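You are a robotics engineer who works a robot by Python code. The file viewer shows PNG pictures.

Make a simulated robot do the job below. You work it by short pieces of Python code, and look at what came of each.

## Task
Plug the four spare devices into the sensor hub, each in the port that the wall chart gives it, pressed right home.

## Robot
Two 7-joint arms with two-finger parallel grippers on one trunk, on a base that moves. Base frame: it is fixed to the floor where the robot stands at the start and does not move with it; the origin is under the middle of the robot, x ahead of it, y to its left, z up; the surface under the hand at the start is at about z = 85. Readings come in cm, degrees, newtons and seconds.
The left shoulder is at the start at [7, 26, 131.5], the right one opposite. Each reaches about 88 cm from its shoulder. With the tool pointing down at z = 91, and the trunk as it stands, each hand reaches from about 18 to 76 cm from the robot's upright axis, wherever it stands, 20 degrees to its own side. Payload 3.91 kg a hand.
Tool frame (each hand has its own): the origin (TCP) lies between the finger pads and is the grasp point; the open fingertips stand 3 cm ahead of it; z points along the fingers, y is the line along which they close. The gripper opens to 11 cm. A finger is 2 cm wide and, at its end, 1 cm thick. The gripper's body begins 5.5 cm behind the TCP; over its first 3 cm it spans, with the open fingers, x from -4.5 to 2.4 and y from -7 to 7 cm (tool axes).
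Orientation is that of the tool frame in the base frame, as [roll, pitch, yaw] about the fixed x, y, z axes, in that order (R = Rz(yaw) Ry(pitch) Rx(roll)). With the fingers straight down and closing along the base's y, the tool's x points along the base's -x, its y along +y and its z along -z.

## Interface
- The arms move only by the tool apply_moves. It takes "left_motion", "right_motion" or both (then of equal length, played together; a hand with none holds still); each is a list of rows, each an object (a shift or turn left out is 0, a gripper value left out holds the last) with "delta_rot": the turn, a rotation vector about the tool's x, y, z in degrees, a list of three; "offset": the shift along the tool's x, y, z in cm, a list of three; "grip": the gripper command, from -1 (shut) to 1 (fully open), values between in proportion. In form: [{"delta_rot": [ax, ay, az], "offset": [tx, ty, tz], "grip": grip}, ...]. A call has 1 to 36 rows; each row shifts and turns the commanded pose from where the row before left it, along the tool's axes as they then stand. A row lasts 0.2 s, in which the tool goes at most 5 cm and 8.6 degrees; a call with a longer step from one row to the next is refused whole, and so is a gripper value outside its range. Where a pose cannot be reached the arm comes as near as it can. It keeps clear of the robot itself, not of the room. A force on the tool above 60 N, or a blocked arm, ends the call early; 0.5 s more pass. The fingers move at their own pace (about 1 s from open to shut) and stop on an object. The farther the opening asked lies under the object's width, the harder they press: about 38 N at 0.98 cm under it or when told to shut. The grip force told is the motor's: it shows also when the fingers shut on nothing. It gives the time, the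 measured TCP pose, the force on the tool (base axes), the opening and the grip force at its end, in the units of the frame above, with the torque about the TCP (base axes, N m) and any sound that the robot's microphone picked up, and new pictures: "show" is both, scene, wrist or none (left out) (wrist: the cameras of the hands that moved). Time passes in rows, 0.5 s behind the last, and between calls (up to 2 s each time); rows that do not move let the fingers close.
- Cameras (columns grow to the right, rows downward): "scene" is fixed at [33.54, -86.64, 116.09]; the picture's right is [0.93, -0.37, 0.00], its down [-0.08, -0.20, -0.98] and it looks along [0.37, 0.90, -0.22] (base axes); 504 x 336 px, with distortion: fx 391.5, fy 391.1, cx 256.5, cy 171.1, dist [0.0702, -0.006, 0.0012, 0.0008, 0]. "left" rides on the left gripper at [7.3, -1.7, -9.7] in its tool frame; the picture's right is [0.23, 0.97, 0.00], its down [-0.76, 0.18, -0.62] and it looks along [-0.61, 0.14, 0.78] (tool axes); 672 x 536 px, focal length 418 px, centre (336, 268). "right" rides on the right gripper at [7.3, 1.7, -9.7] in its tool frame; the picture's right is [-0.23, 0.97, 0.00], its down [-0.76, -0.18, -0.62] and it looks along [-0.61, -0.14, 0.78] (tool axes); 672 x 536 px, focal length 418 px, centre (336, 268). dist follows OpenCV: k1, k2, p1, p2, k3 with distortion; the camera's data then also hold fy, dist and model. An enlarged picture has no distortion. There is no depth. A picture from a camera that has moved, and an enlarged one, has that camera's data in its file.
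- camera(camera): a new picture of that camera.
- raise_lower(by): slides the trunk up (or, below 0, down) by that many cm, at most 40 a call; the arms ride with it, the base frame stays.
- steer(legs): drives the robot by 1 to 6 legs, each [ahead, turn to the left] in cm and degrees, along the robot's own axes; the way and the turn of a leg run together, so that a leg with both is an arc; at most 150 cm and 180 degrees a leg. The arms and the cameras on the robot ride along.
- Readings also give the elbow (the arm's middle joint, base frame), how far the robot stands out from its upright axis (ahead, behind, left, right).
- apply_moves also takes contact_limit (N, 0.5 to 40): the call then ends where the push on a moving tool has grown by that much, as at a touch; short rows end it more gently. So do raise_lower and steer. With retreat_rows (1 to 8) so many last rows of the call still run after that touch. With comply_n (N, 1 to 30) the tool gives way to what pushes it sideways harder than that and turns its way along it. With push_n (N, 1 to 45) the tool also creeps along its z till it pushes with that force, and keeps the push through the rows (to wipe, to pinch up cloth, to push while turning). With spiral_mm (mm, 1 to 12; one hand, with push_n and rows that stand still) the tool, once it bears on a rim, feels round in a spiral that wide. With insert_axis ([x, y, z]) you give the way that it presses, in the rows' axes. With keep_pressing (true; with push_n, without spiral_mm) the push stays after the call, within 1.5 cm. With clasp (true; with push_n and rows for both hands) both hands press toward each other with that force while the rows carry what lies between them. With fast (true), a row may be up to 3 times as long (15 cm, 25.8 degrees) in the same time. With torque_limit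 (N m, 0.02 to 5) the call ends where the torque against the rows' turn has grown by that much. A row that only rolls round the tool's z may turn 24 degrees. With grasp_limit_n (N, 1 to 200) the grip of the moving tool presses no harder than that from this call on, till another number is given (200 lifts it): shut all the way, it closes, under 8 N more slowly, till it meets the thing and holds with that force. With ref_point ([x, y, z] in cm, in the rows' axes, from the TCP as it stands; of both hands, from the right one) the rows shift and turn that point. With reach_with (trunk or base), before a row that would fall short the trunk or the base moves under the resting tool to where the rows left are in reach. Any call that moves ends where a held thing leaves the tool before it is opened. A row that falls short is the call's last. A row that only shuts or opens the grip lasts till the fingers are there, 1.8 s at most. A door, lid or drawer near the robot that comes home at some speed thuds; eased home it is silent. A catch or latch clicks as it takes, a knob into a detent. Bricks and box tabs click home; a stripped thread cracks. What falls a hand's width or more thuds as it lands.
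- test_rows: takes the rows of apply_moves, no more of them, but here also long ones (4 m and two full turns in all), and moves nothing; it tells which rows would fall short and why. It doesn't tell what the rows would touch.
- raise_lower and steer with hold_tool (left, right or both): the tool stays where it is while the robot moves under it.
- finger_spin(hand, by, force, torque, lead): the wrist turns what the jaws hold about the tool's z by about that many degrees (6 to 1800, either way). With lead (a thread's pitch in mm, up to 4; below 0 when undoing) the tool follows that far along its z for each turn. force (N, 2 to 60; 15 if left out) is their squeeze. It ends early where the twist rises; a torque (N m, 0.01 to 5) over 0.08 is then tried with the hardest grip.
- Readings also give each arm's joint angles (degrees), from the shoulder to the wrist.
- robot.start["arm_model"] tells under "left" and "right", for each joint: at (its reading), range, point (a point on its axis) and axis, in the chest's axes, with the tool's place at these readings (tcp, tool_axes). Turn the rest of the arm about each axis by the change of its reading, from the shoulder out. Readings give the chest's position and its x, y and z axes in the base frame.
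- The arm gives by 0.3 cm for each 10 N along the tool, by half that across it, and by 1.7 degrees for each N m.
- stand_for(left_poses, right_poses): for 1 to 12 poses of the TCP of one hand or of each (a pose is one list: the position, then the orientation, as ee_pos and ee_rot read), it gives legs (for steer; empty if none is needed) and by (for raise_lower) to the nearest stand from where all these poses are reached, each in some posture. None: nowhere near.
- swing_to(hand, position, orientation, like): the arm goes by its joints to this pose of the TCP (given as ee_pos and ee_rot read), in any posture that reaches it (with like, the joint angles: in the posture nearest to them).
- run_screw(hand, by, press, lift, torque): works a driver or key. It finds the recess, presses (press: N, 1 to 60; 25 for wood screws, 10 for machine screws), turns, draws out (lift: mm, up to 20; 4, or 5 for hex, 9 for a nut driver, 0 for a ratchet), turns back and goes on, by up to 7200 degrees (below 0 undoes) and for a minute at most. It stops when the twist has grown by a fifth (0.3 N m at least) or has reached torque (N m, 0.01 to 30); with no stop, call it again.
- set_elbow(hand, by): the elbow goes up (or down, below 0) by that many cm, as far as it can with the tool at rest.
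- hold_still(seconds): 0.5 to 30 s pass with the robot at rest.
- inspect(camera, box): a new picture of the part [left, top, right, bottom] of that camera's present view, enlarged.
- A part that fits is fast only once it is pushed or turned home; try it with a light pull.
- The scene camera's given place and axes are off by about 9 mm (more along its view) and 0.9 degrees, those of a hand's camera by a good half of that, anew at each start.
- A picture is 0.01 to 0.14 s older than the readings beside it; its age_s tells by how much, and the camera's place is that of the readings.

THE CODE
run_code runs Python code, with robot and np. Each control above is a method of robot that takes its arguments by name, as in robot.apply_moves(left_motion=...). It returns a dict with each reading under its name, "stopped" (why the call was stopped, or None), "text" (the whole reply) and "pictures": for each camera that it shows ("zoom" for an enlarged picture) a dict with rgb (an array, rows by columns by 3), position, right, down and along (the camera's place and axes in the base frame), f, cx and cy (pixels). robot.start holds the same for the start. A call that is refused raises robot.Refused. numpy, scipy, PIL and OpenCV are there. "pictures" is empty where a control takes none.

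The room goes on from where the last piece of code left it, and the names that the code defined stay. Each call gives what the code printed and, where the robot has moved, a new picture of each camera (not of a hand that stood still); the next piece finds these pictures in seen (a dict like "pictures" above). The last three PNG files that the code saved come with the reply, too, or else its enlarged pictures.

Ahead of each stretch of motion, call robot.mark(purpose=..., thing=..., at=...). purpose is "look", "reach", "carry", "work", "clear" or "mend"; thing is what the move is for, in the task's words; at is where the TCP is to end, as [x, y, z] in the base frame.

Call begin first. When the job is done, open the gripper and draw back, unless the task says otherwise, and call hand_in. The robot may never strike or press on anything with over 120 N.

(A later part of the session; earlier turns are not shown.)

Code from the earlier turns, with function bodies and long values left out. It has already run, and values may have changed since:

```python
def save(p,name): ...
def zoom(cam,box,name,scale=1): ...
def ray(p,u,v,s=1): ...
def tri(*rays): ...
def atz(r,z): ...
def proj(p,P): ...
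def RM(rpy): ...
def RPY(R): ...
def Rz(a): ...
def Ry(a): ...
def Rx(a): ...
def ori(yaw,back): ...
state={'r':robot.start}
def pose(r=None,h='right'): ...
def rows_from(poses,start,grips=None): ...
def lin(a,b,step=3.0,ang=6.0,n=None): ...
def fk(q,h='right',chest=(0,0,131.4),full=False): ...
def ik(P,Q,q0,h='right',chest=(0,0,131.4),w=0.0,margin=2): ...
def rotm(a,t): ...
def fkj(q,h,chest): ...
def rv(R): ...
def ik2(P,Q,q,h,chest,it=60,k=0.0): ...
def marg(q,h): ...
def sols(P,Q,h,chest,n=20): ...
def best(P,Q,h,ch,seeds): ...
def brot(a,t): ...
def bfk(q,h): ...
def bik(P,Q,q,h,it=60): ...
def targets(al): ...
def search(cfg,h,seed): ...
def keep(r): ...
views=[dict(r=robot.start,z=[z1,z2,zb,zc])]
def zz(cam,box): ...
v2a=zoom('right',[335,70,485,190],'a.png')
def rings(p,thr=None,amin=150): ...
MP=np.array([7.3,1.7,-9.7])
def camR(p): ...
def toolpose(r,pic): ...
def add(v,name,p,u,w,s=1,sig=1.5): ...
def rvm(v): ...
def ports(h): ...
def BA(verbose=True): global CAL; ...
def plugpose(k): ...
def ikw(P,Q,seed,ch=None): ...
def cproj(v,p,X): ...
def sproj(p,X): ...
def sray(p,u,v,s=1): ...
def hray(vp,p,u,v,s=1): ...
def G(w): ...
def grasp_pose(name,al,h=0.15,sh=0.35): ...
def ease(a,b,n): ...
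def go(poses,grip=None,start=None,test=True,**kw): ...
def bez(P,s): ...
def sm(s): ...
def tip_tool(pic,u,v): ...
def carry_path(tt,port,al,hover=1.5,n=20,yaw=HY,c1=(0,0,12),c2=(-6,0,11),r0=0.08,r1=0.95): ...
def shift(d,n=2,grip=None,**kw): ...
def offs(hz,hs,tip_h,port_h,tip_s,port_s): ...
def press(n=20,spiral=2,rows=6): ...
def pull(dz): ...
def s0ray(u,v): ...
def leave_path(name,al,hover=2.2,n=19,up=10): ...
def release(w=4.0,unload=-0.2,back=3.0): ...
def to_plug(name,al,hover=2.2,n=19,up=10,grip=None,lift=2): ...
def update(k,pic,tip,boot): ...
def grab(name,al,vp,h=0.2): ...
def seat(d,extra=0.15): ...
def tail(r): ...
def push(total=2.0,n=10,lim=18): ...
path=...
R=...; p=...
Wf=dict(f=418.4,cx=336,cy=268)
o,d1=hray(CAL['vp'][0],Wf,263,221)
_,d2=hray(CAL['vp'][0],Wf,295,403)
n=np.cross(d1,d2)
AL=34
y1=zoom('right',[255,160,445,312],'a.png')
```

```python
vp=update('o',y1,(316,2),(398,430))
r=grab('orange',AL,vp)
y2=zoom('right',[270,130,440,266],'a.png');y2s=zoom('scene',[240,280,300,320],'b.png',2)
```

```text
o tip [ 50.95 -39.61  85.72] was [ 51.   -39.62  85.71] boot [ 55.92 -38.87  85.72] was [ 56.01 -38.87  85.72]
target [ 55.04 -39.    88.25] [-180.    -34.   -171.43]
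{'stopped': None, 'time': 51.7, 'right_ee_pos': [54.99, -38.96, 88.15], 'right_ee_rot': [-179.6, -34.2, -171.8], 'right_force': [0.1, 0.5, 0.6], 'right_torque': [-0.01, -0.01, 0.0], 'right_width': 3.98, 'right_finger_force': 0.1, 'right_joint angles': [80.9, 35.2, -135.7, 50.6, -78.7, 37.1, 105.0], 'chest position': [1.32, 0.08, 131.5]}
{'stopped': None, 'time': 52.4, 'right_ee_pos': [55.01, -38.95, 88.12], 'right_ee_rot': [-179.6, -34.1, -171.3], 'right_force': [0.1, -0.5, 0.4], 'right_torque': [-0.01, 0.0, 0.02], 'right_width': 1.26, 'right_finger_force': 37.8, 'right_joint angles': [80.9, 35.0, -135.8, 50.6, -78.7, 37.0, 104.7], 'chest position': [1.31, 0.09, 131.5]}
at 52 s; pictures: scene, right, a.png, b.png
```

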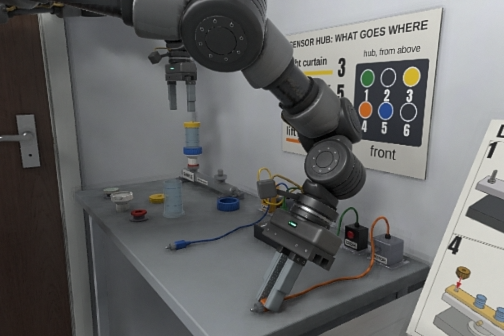

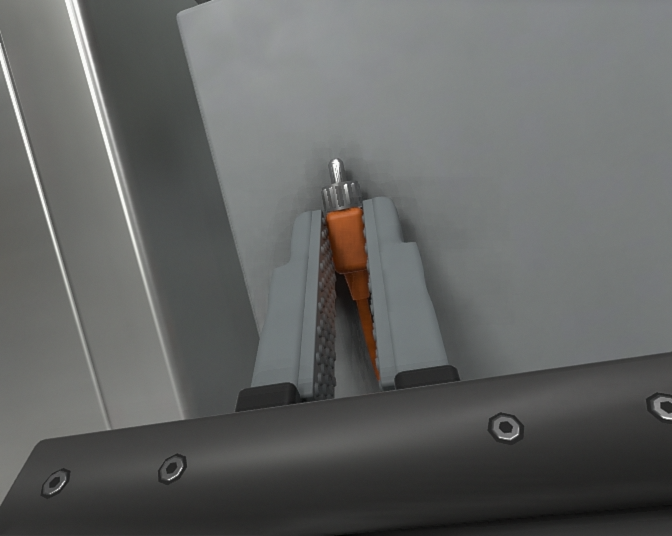

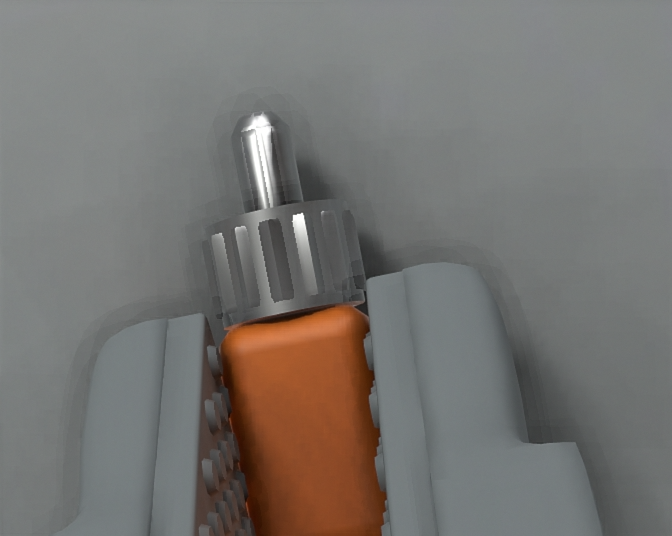

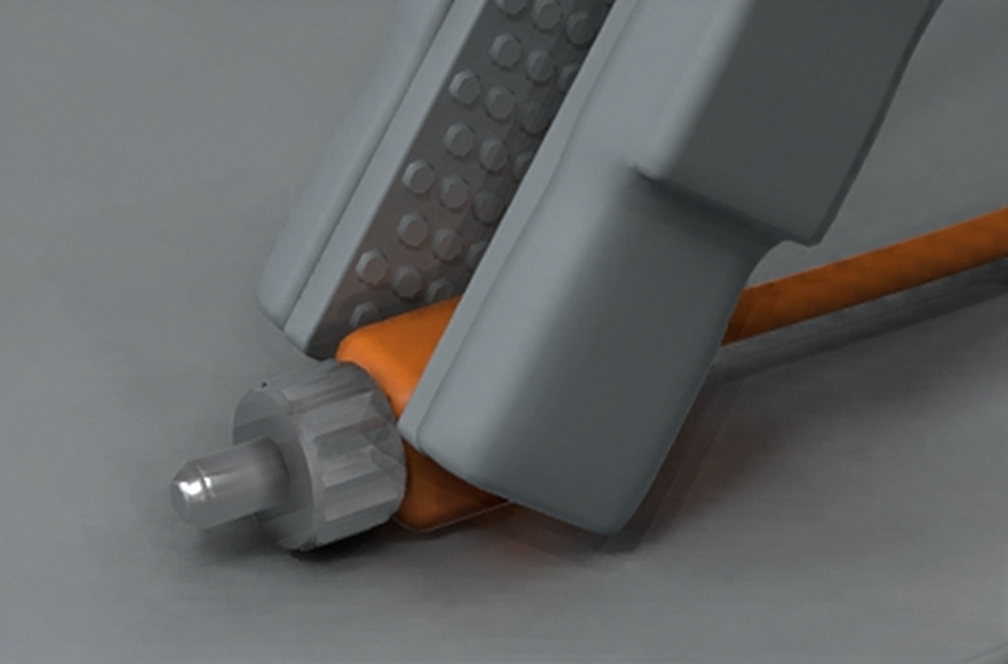

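```python
tt,vp=tip_tool(y2,258,111);print('tip tool',tt);tt[1]=0.02
ax_t=np.array([np.cos(np.radians(AL)),0,np.sin(np.radians(AL))])
path=carry_path(tt,'p4',AL,hover=0.9,n=22,c1=(-1,3,11),c2=(-7,-1,6),r0=0.04,r1=0.85)
for p,R in path[::3]: print(p,'tip',p+R@tt,'cam',p+R@MP)
robot.mark(purpose='carry',thing='lift motor plug (orange) to port 4',at=[float(x) for x in path[-1][0]])
r=go(path,start=vp)
if r:
    h1=zoom('right',[260,100,430,236],'a.png');h1s=zoom('scene',[240,200,315,250],'b.png',2)
```

```text
tip tool [2.1  0.04 4.31]
[ 54.94 -38.73  88.83] tip [ 50.85 -39.37  86.42] cam [ 54.   -37.09 100.94]
[ 54.41 -37.17  91.97] tip [ 50.86 -37.73  88.8 ] cam [ 51.16 -35.98 103.73]
[ 54.2  -33.66  95.21] tip [ 51.67 -34.06  91.15] cam [ 47.83 -33.09 105.66]
[ 54.78 -28.43  97.25] tip [ 53.65 -28.58  92.59] cam [ 45.44 -28.49 105.19]
[ 56.28 -22.8   97.53] tip [ 56.66 -22.67  92.75] cam [ 44.94 -23.33 102.16]
[ 58.46 -18.38  96.29] tip [ 60.09 -18.    91.79] cam [ 46.31 -19.16  97.7 ]
[ 60.76 -16.05  94.39] tip [ 63.11 -15.53  90.24] cam [ 48.55 -16.9   93.77]
[ 62.5  -15.4   93.02] tip [ 64.84 -14.88  88.87] cam [ 50.29 -16.25  92.39]
{'stopped': None, 'time': 57.3, 'right_ee_pos': [62.55, -15.59, 93.08], 'right_ee_rot': [179.6, 56.0, -168.6], 'right_force': [0.0, -0.7, -0.3], 'right_torque': [0.01, 0.01, -0.03], 'right_width': 1.26, 'right_finger_force': 37.9, 'right_joint angles': [67.5, 49.5, -119.3, 112.5, 23.0, -62.0, 89.5], 'chest position': [1.35, 0.09, 131.79]}
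at 57 s; pictures: scene, right, a.png, b.png
```

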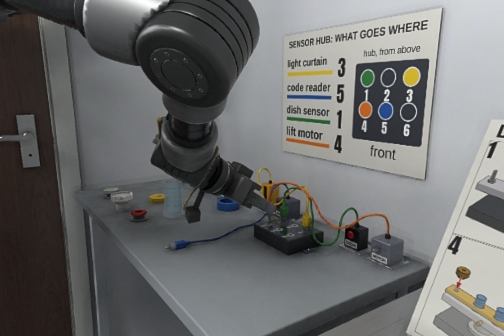

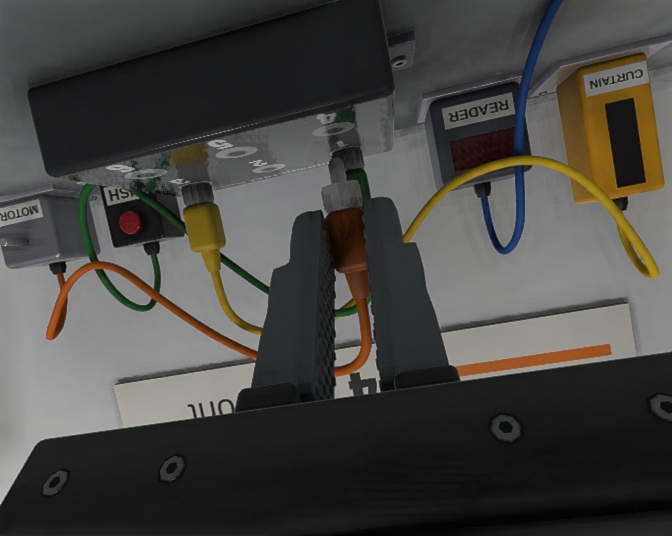

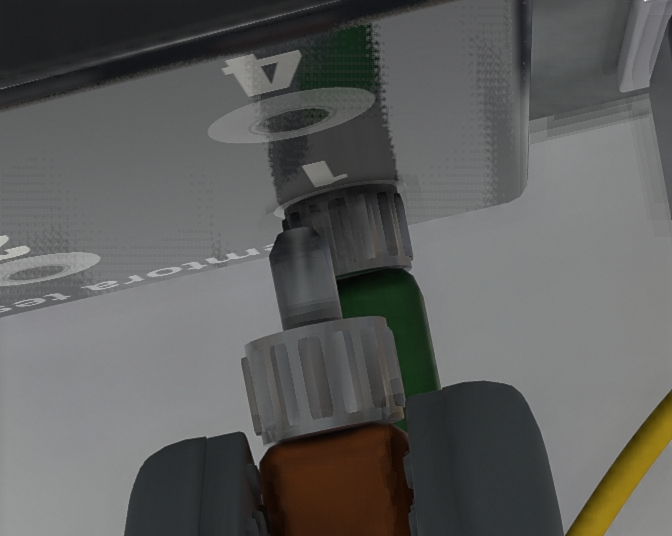

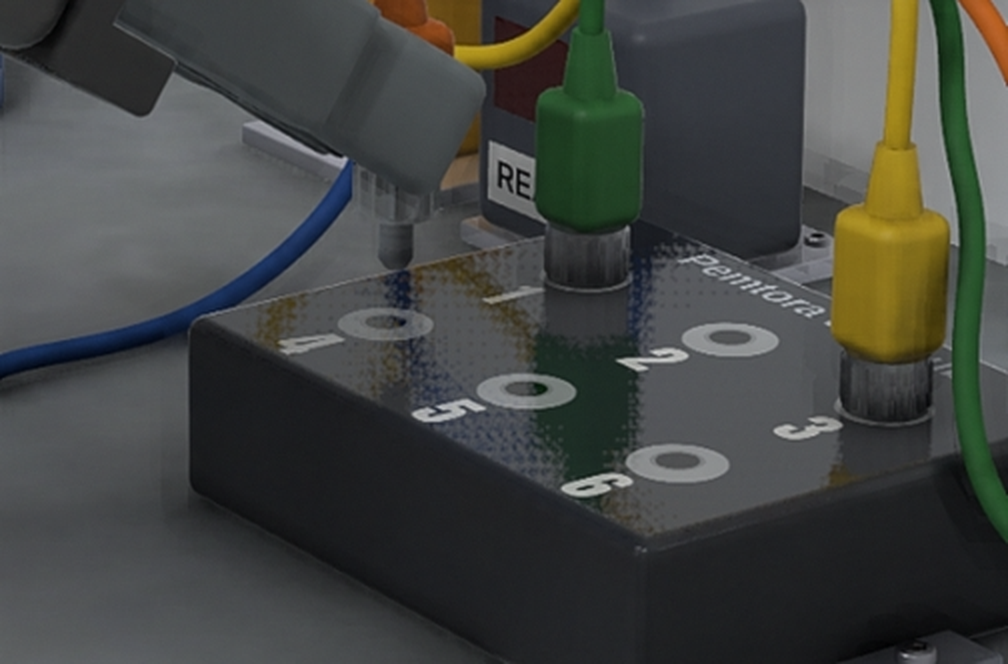

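```python
d=offs(h1,h1s,(297,228),(292,116),(396,269),(386,324))
robot.mark(purpose='work',thing='lift motor plug (orange): press home in port 4',at=[float(x) for x in pose()[0]+d-[0,0,1.0]])
r=seat(d)
h3=zoom('right',[280,115,392,205],'a.png');h3s=zoom('scene',[245,200,305,240],'b.png',2)
```

```text
tip [ 65.   -14.93  88.88] port [ 64.9  -14.79  87.94] d [-0.1   0.14 -0.94] [0.02 0.02 0.01 0.01]
{'stopped': None, 'time': 58.4, 'right_ee_pos': [62.46, -15.28, 92.12], 'right_ee_rot': [179.4, 56.1, -168.6], 'right_force': [0.0, 2.4, 0.6], 'right_torque': [0.13, 0.0, 0.04], 'right_width': 1.26, 'right_finger_force': 38.2, 'right_joint angles': [66.3, 48.7, -119.8, 110.9, 25.4, -61.1, 88.3], 'chest position': [1.31, 0.12, 131.79]}
at 58 s; pictures: scene, right, a.png, b.png
```

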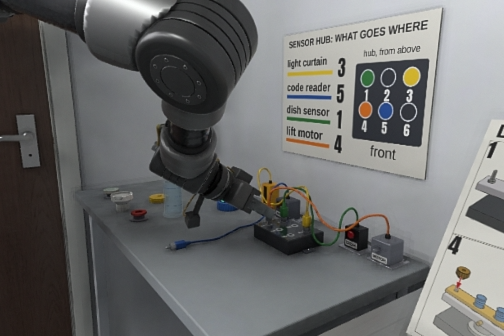

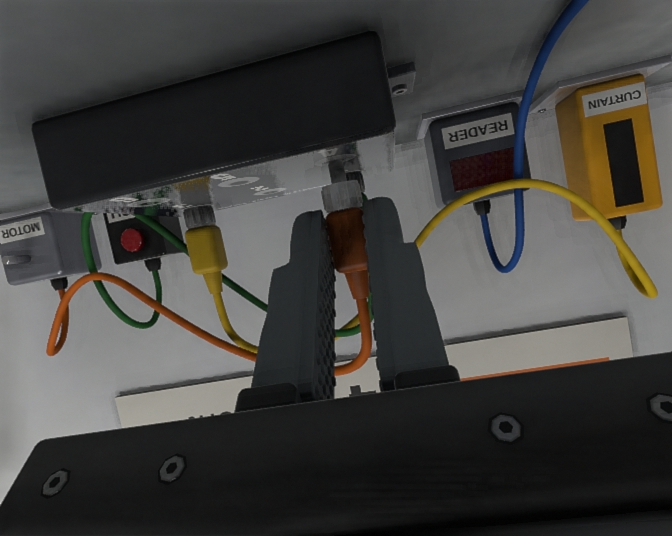

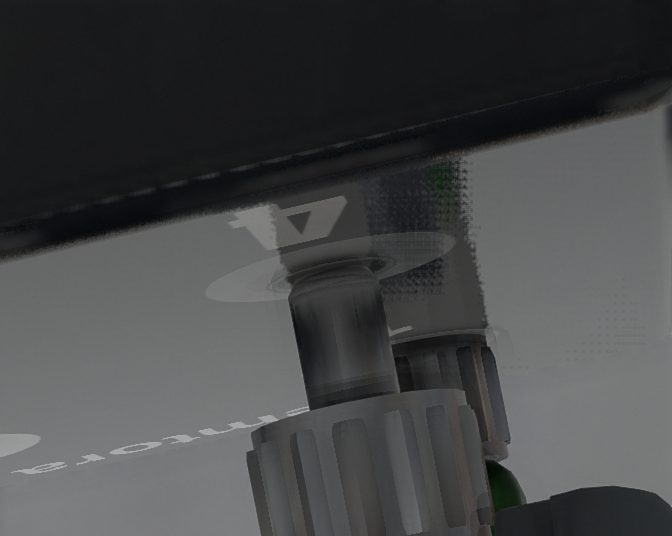

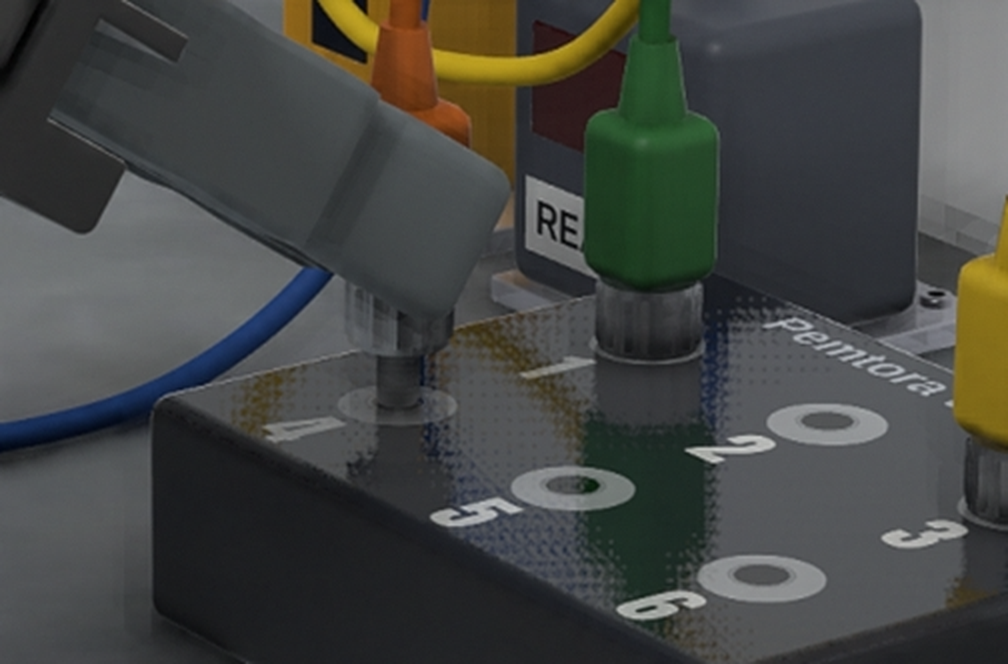

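```python
r=push()
h4=zoom('right',[290,140,402,230],'a.png')
if 'snap' in r['text']:
    r=pull(float(np.clip((r['right_force'][2]+4)/22,0.2,0.6)));p,R=pose();print('collar face',p+R@(tt-ax_t));tail(r)
h6=zoom('right',[290,140,402,230],'b.png');h4s=zoom('scene',[245,200,305,240],'c.png',2)
```

```text
{'stopped': "stopped in row 10 (right hand): the force on the tool changed by as much as was asked; the commanded pose now lies on the row's line, as far along as the tool got", 'time': 60.9, 'right_ee_pos': [62.52, -15.47, 91.24], 'right_ee_rot': [179.7, 56.4, -168.7], 'right_force': [-0.2, 1.1, 2.2], 'right_torque': [0.04, 0.01, 0.04], 'right_width': 1.26, 'right_finger_force': 38.2, 'right_joint angles': [65.6, 47.5, -121.2, 109.4, 28.4, -61.0, 87.2], 'chest position': [1.26, 0.21, 131.78]}
['heard: snap', "stopped in row 10 (right hand): the force on the tool changed by as much as was asked; the commanded pose now lies on the row's line, as far along as the tool got"]
collar face [ 64.89 -14.96  88.1 ]
{'stopped': None, 'time': 61.8, 'right_ee_pos': [62.53, -15.46, 91.24], 'right_ee_rot': [179.8, 56.2, -168.7], 'right_force': [-0.3, 0.3, -2.4], 'right_torque': [0.0, 0.05, 0.03], 'right_width': 1.26, 'right_finger_force': 37.8, 'right_joint angles': [65.6, 47.6, -121.0, 109.6, 28.0, -61.2, 87.3], 'chest position': [1.41, 0.19, 131.89]}
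collar face [ 64.89 -14.96  88.1 ]
[]
at 62 s; pictures: scene, right, a.png, b.png, c.png
```

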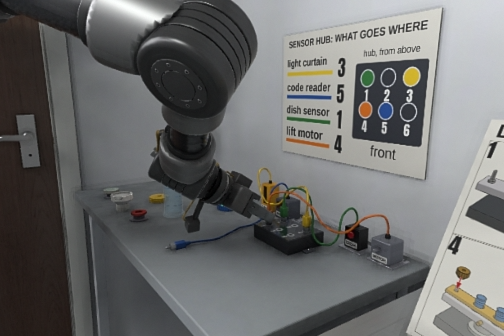

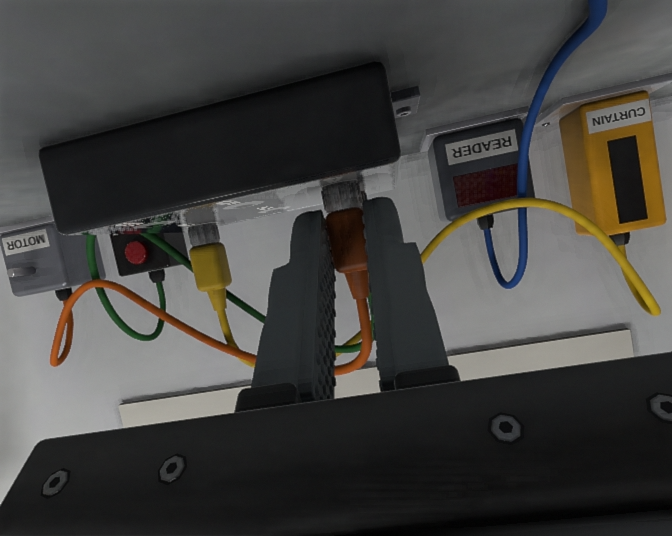

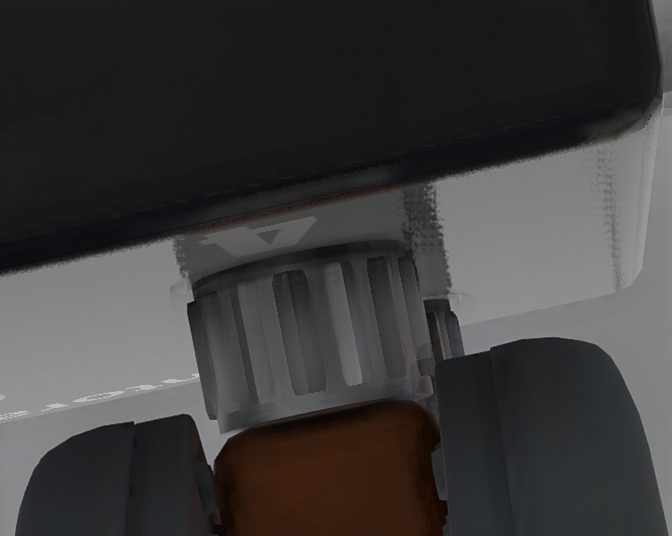

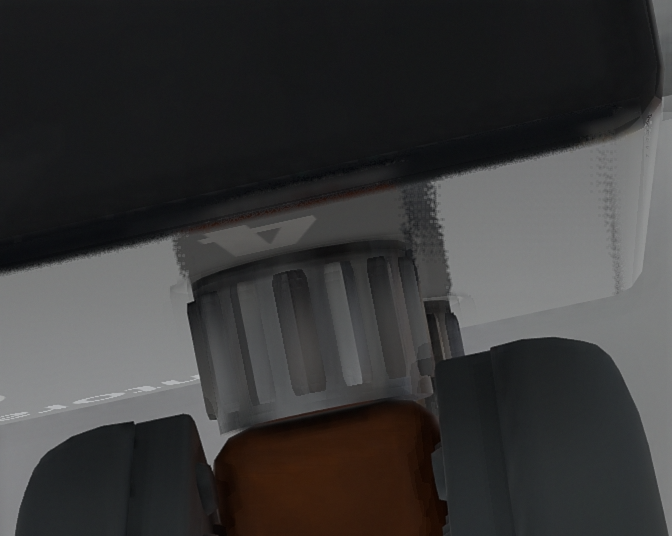

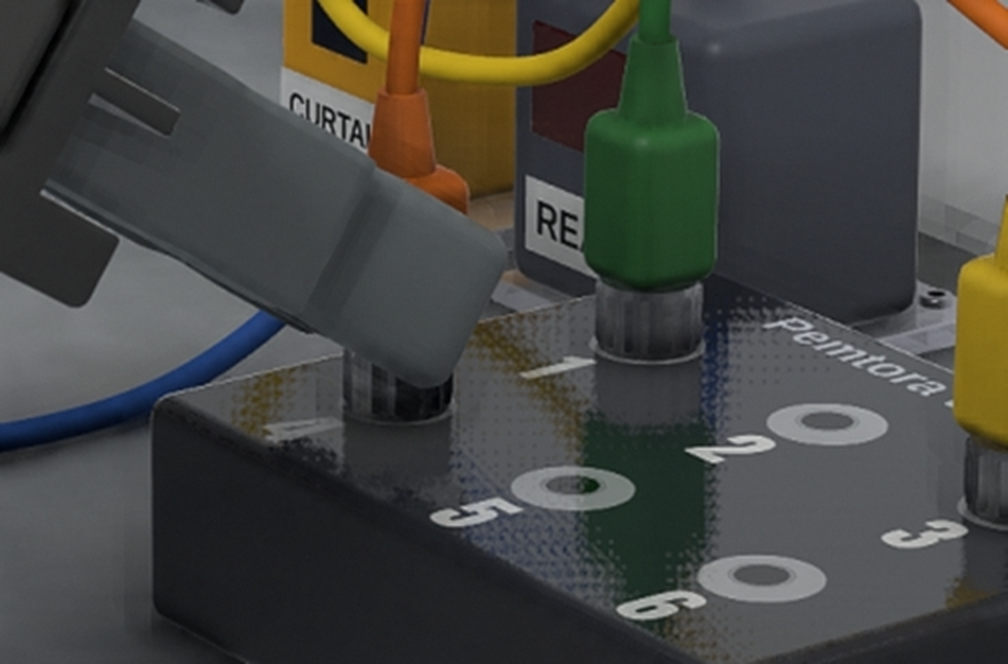

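```python
p,R=pose()
robot.mark(purpose='clear',thing='lift motor plug (orange)',at=[float(x) for x in p-3*R[:,2]])
r=release(w=3.4)
AL=35
path=to_plug('blue',AL,up=8,n=17,lift=1)
for p,R in path[::2]: print(p,'cam',p+R@MP,'tips',p+R@[0,0,3],'wrist',p+R@[0,0,-19])
robot.mark(purpose='reach',thing='code reader plug (blue)',at=[float(x) for x in grasp_pose('blue',AL)[0]])
r=go(path,G(4.0))
if r: y1=zoom('right',[255,150,455,310],'a.png');y1s=zoom('scene',[235,165,355,245],'b.png',2)
```

```text
{'stopped': None, 'time': 63.3, 'right_ee_pos': [60.19, -15.94, 92.74], 'right_ee_rot': [179.8, 56.1, -168.6], 'right_force': [-0.2, 0.4, 0.2], 'right_torque': [-0.03, 0.01, 0.02], 'right_width': 3.37, 'right_finger_force': 0.0, 'right_joint angles': [65.4, 49.3, -123.4, 115.5, 37.5, -63.9, 78.6], 'chest position': [1.35, 0.08, 131.81]}
[ 59.33 -16.08  93.43] cam [ 47.1  -16.82  93.62] tips [ 61.65 -15.61  91.59] wrist [ 44.63 -19.11 105.08]
[ 57.37 -16.19  94.81] cam [ 45.35 -16.82  97.13] tips [ 59.34 -15.78  92.59] wrist [ 44.89 -18.75 108.91]
[ 55.22 -15.96  95.94] cam [ 43.95 -16.39 100.74] tips [ 56.68 -15.65  93.34] wrist [ 45.96 -17.89 112.42]
[ 53.1  -15.42  96.57] cam [ 43.25 -15.52 103.86] tips [ 53.92 -15.23  93.69] wrist [ 47.9  -16.6  114.81]
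[ 51.2  -14.67  96.53] cam [ 43.36 -14.37 105.95] tips [ 51.32 -14.61  93.53] wrist [ 50.49 -15.06 115.51]
[ 49.7  -13.9   95.76] cam [ 44.22 -13.14 106.7 ] tips [ 49.12 -13.96  92.81] wrist [ 53.33 -13.55 114.4 ]
[ 48.67 -13.28  94.32] cam [ 45.54 -12.09 106.11] tips [ 47.51 -13.43  91.56] wrist [ 56.04 -12.32 111.81]
[ 48.13 -12.9   92.42] cam [ 46.98 -11.36 104.53] tips [ 46.53 -13.12  89.89] wrist [ 58.27 -11.52 108.43]
[ 47.98 -12.79  90.38] cam [ 47.34 -11.16 102.51] tips [ 46.28 -13.02  87.92] wrist [ 58.78 -11.31 105.94]
{'stopped': None, 'time': 67.2, 'right_ee_pos': [47.86, -12.62, 90.62], 'right_ee_rot': [179.8, -35.2, -171.8], 'right_force': [-0.3, -0.6, -0.3], 'right_torque': [0.0, -0.03, -0.03], 'right_width': 3.99, 'right_finger_force': 0.0, 'right_joint angles': [84.5, 22.3, -121.6, 82.9, -71.2, 31.0, 152.7], 'chest position': [1.4, 0.14, 131.59]}
at 67 s; pictures: scene, right, a.png, b.png
```

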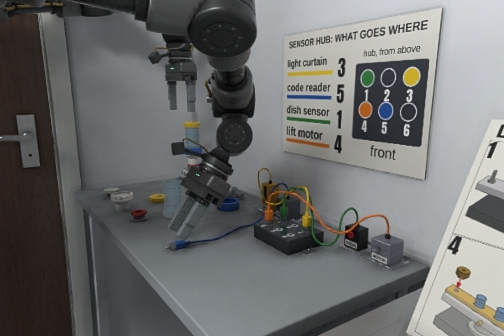

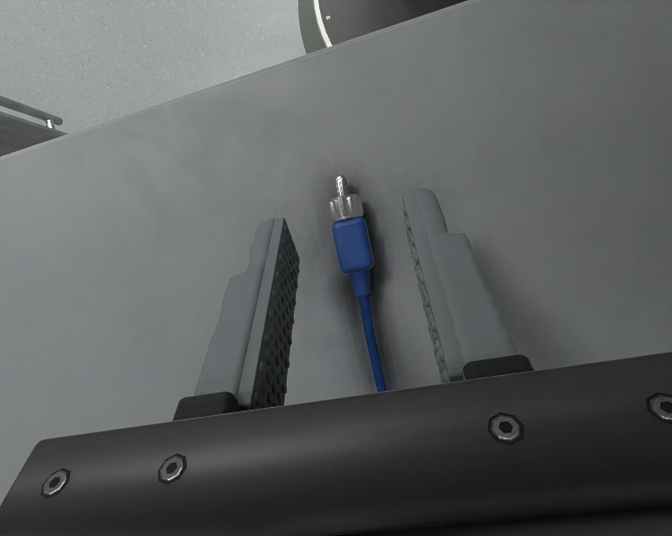

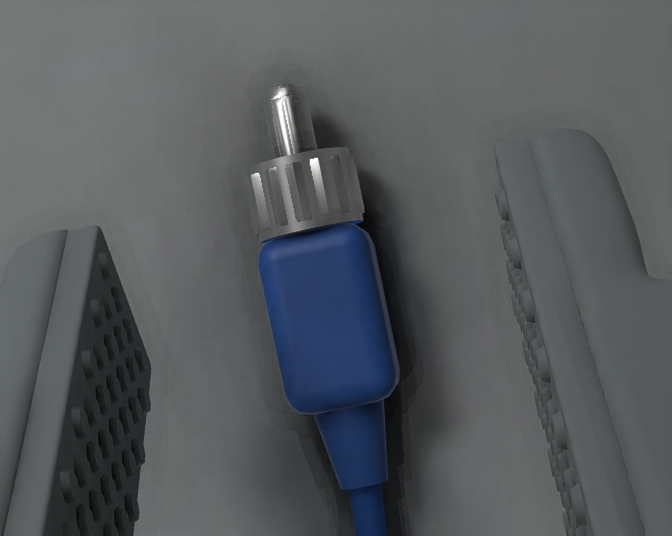

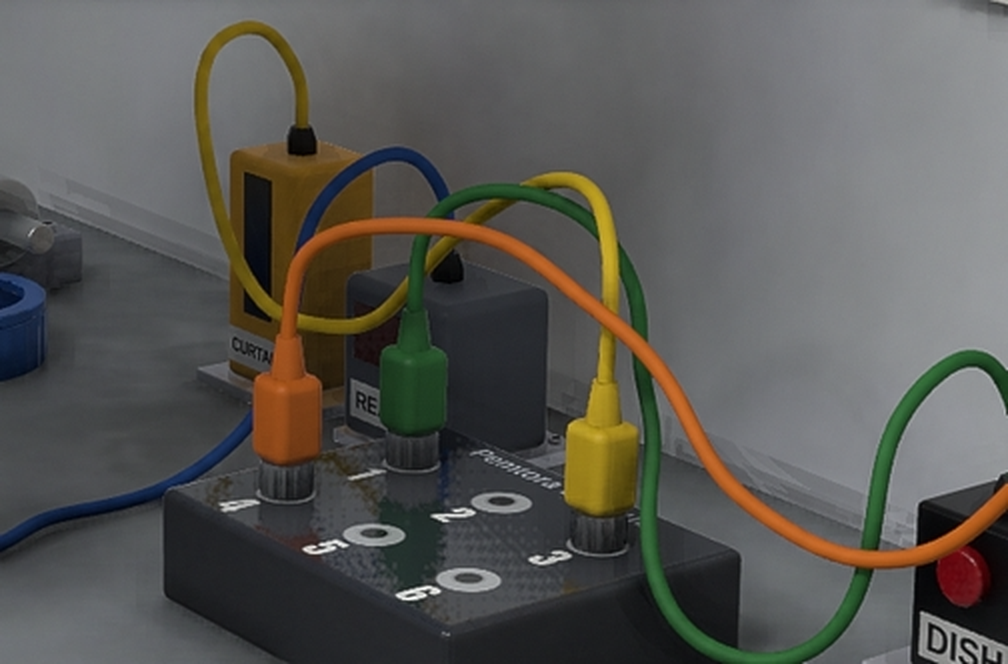

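```python
vp=update('b',y1,(284,84),(365,484))
r=grab('blue',AL,vp)
y2=zoom('right',[270,130,440,266],'a.png');y2s=zoom('scene',[155,220,215,260],'b.png',2)
```

```text
b tip [ 43.87 -13.31  85.72] was [ 43.84 -13.36  85.72] boot [ 48.85 -12.53  85.72] was [ 48.79 -12.68  85.72]
target [ 48.01 -12.66  88.23] [ 180.    -35.   -171.12]
{'stopped': None, 'time': 68.7, 'right_ee_pos': [48.05, -12.96, 88.18], 'right_ee_rot': [-179.9, -35.0, -171.1], 'right_force': [0.6, 0.3, 0.8], 'right_torque': [-0.02, -0.02, 0.02], 'right_width': 3.99, 'right_finger_force': 0.0, 'right_joint angles': [82.1, 20.7, -123.1, 78.7, -70.3, 30.3, 149.8], 'chest position': [1.4, 0.18, 131.59]}
{'stopped': None, 'time': 69.4, 'right_ee_pos': [48.16, -12.89, 88.28], 'right_ee_rot': [-179.9, -35.0, -171.1], 'right_force': [-1.0, 0.6, 0.9], 'right_torque': [0.03, 0.02, -0.01], 'right_width': 1.29, 'right_finger_force': 37.9, 'right_joint angles': [82.2, 20.7, -123.0, 78.8, -70.4, 30.4, 149.8], 'chest position': [1.4, 0.15, 131.59]}
at 69 s; pictures: scene, right, a.png, b.png
```

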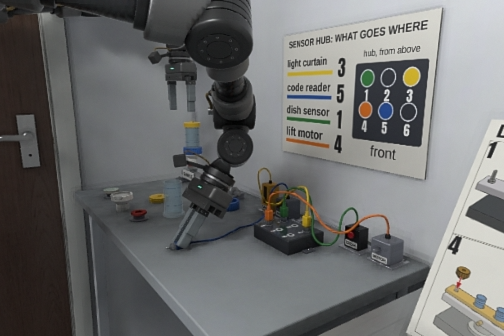

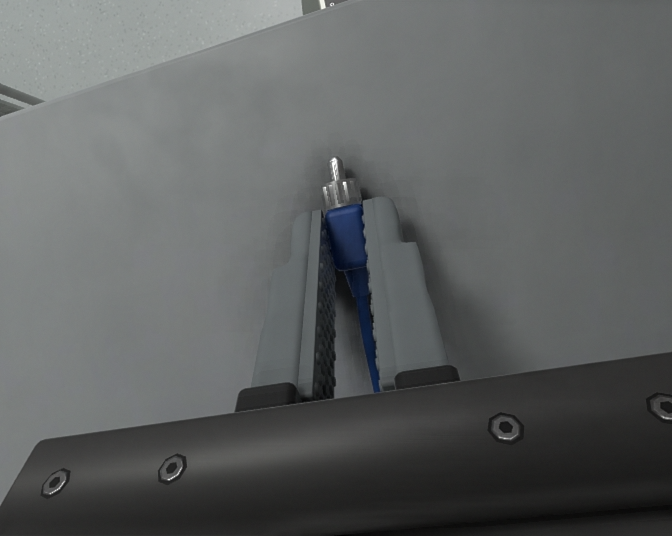

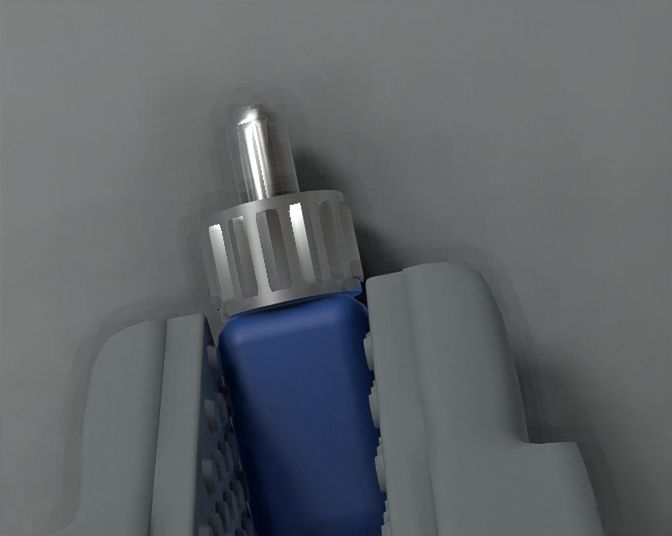

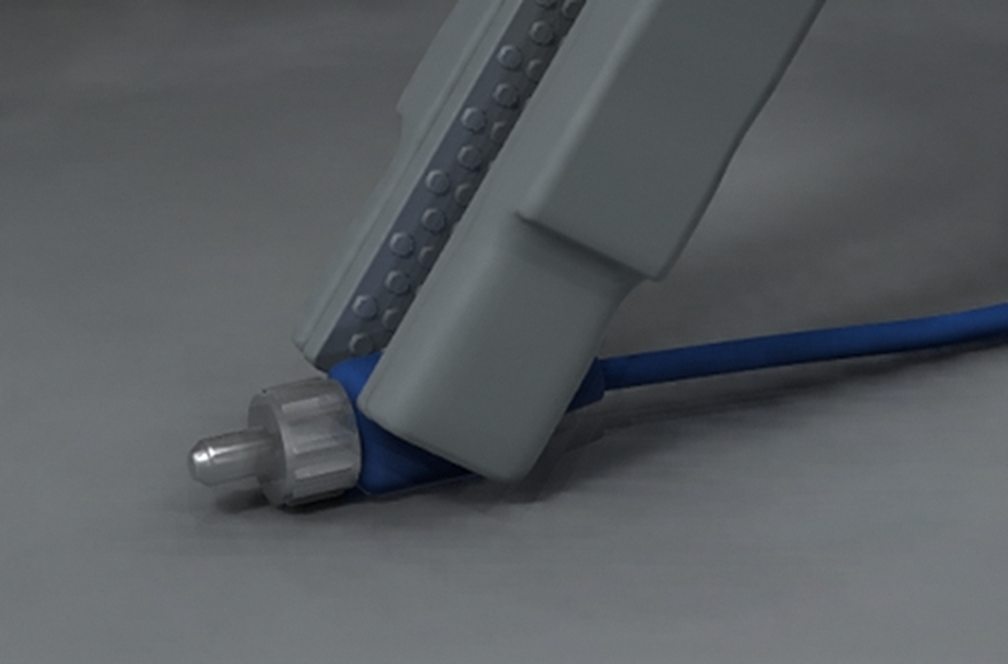

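```python
tt,vp=tip_tool(y2,252,104);print('tip tool',tt);tt[1]=0.0
ax_t=np.array([np.cos(np.radians(AL)),0,np.sin(np.radians(AL))])
path=carry_path(tt,'p5',AL,hover=0.9,n=21,c1=(3,-6,10),c2=(-9,-2.2,3.5),r0=0.08,r1=0.85)
for p,R in path[::2]: print(p,'tip',p+R@tt,'cam',p+R@MP)
robot.mark(purpose='carry',thing='code reader plug (blue) to port 5',at=[float(x) for x in path[-1][0]])
r=go(path,start=vp)
if r:
    h1=zoom('right',[260,100,430,236],'a.png');h1s=zoom('scene',[245,200,320,250],'b.png',2)
```

```text
tip tool [ 2.07 -0.03  4.57]
[ 48.37 -13.3   88.95] tip [ 44.11 -13.97  86.4 ] cam [ 47.69 -11.67 101.08]
[ 48.86 -14.44  90.84] tip [ 44.81 -15.09  87.95] cam [ 47.24 -12.99 102.9 ]
[ 49.49 -15.83  92.98] tip [ 45.98 -16.39  89.45] cam [ 45.9  -14.75 104.65]
[ 50.41 -17.2   94.84] tip [ 47.71 -17.64  90.65] cam [ 44.49 -16.59 105.56]
[ 51.69 -18.38  96.08] tip [ 50.02 -18.64  91.36] cam [ 43.46 -18.24 105.17]
[ 53.33 -19.23  96.55] tip [ 52.82 -19.28  91.56] cam [ 43.19 -19.5  103.44]
[ 55.31 -19.69  96.29] tip [ 55.93 -19.52  91.32] cam [ 43.88 -20.27 100.7 ]
[ 57.49 -19.78  95.51] tip [ 59.09 -19.43  90.77] cam [ 45.43 -20.54  97.56]
[ 59.68 -19.59  94.51] tip [ 61.98 -19.1   90.09] cam [ 47.46 -20.44  94.68]
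[ 61.67 -19.25  93.71] tip [ 64.17 -18.71  89.4 ] cam [ 49.45 -20.11  93.3 ]
[ 63.09 -18.93  93.18] tip [ 65.59 -18.39  88.87] cam [ 50.87 -19.78  92.76]
{'stopped': None, 'time': 73.9, 'right_ee_pos': [62.95, -19.03, 93.24], 'right_ee_rot': [179.8, 54.6, -168.5], 'right_force': [-0.1, 0.0, -1.4], 'right_torque': [0.0, -0.03, 0.0], 'right_width': 1.29, 'right_finger_force': 38.2, 'right_joint angles': [68.8, 54.6, -118.9, 112.8, 17.5, -57.5, 92.8], 'chest position': [1.41, 0.15, 131.58]}
at 74 s; pictures: scene, right, a.png, b.png
```

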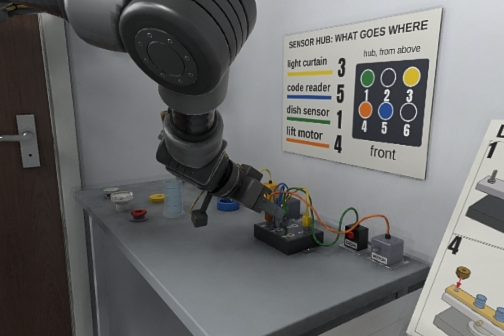

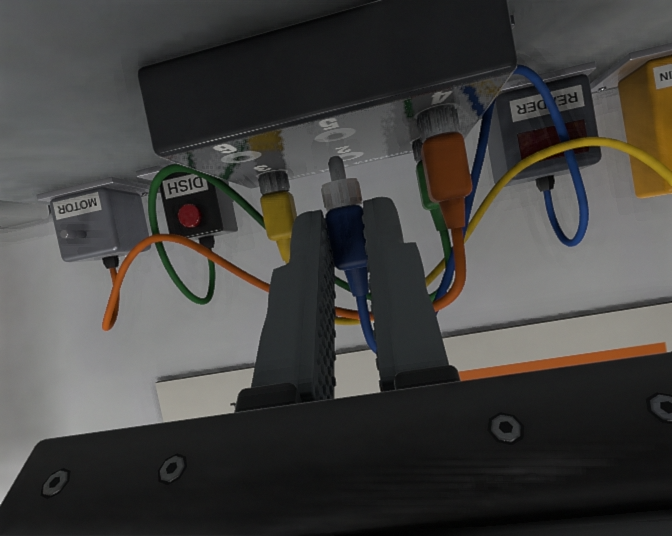

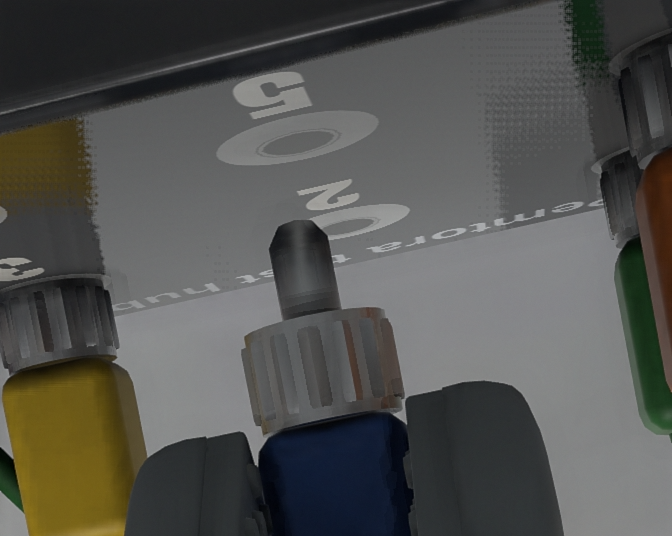

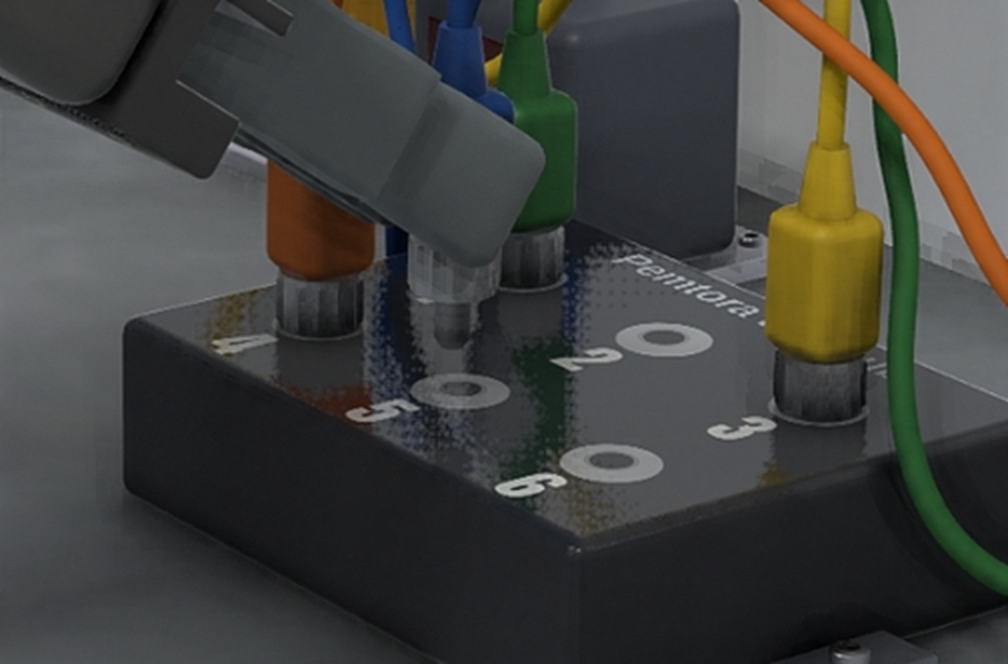

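```python
d=offs(h1,h1s,(296,220),(298,139),(452,349),(461,391))
vp=toolpose(state['r'],h1);T=tri(hray(vp,h1,296,220),sray(h1s,452,349,2))[0];B=tri(hray(vp,seen['right'],360.5,295),sray(h1s,461,27,2))[0];print('axis',(B-T)/np.linalg.norm(B-T))
tt=vp[1].T@(T-vp[0])
robot.mark(purpose='work',thing='code reader plug (blue): press home in port 5',at=[float(x) for x in pose()[0]+d-[0,0,1.0]])
r=seat(d)
h3=zoom('right',[280,115,392,205],'a.png');h3s=zoom('scene',[250,205,310,245],'b.png',2)
```

```text
tip [ 65.42 -18.48  88.76] port [ 65.67 -18.29  87.99] d [ 0.25  0.19 -0.77] [0.07 0.07 0.07 0.07]
axis [ 0.01 -0.01  1.  ]
{'stopped': "stopped in row 4 (right hand): the force on the tool changed by as much as was asked; the commanded pose now lies on the row's line, as far along as the tool got", 'time': 75.3, 'right_ee_pos': [63.25, -18.87, 92.22], 'right_ee_rot': [-179.8, 55.1, -168.1], 'right_force': [-0.4, 0.4, -0.1], 'right_torque': [0.03, 0.03, 0.03], 'right_width': 1.29, 'right_finger_force': 37.8, 'right_joint angles': [67.6, 53.6, -119.0, 111.2, 19.8, -57.1, 91.3], 'chest position': [1.37, 0.14, 131.58]}
at 75 s; pictures: scene, right, a.png, b.png
```

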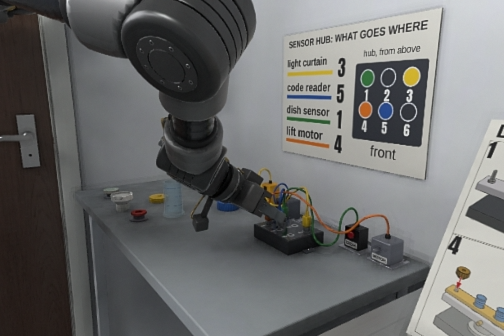

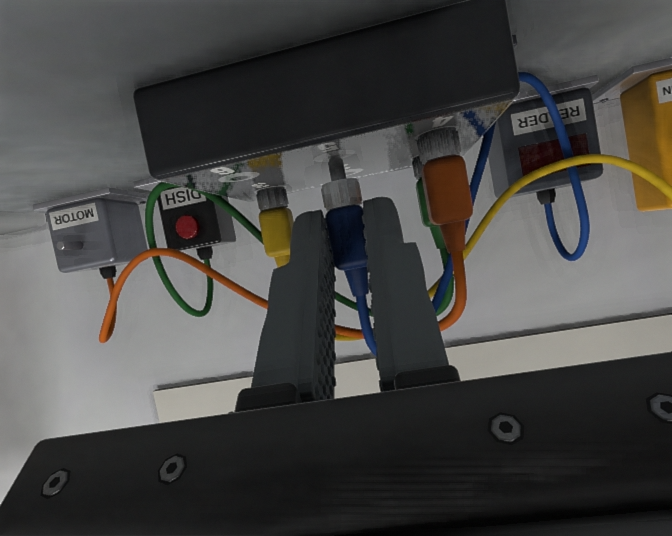

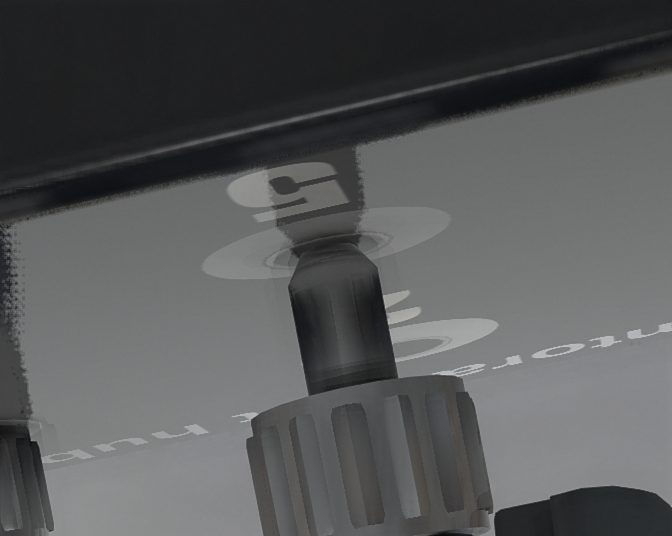

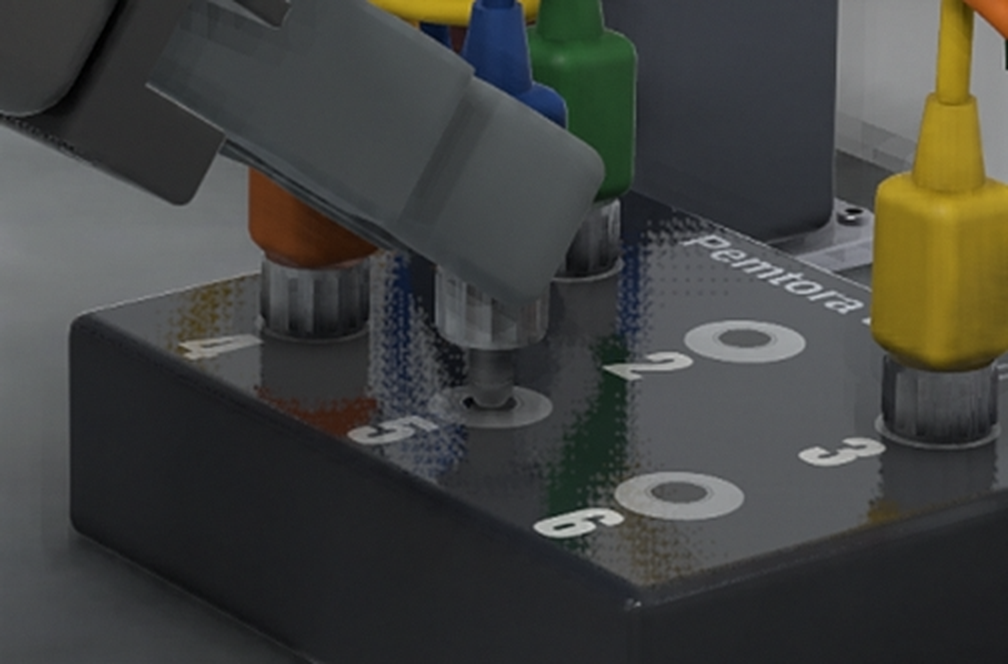

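```python
r=push(total=2.2,n=11)
h4=zoom('right',[290,140,402,230],'a.png')
if 'snap' in r['text']:
    r=pull(float(np.clip((r['right_force'][2]+5)/22,0.2,0.6)));p,R=pose();print('collar face',p+R@(tt-ax_t));tail(r)
h6=zoom('right',[290,140,402,230],'b.png');h4s=zoom('scene',[250,205,310,245],'c.png',2)
```

```text
{'stopped': "stopped in row 11 (right hand): the force on the tool changed by as much as was asked; the commanded pose now lies on the row's line, as far along as the tool got", 'time': 78.0, 'right_ee_pos': [63.2, -18.82, 91.38], 'right_ee_rot': [179.3, 55.7, -168.9], 'right_force': [-0.8, -0.6, 4.7], 'right_torque': [0.01, -0.01, -0.03], 'right_width': 1.29, 'right_finger_force': 38.1, 'right_joint angles': [65.6, 53.0, -119.0, 109.4, 23.5, -55.7, 89.2], 'chest position': [1.22, 0.14, 131.59]}
['heard: snap', "stopped in row 11 (right hand): the force on the tool changed by as much as was asked; the commanded pose now lies on the row's line, as far along as the tool got"]
collar face [ 65.79 -18.27  88.01]
{'stopped': None, 'time': 78.9, 'right_ee_pos': [63.24, -18.78, 91.41], 'right_ee_rot': [-179.9, 54.8, -168.3], 'right_force': [-1.5, -0.7, -7.1], 'right_torque': [-0.07, 0.2, -0.01], 'right_width': 1.29, 'right_finger_force': 38.5, 'right_joint angles': [66.0, 53.1, -118.4, 110.0, 21.0, -56.5, 90.3], 'chest position': [1.41, 0.07, 131.63]}
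collar face [ 65.79 -18.27  87.99]
[]
at 79 s; pictures: scene, right, a.png, b.png, c.png
```

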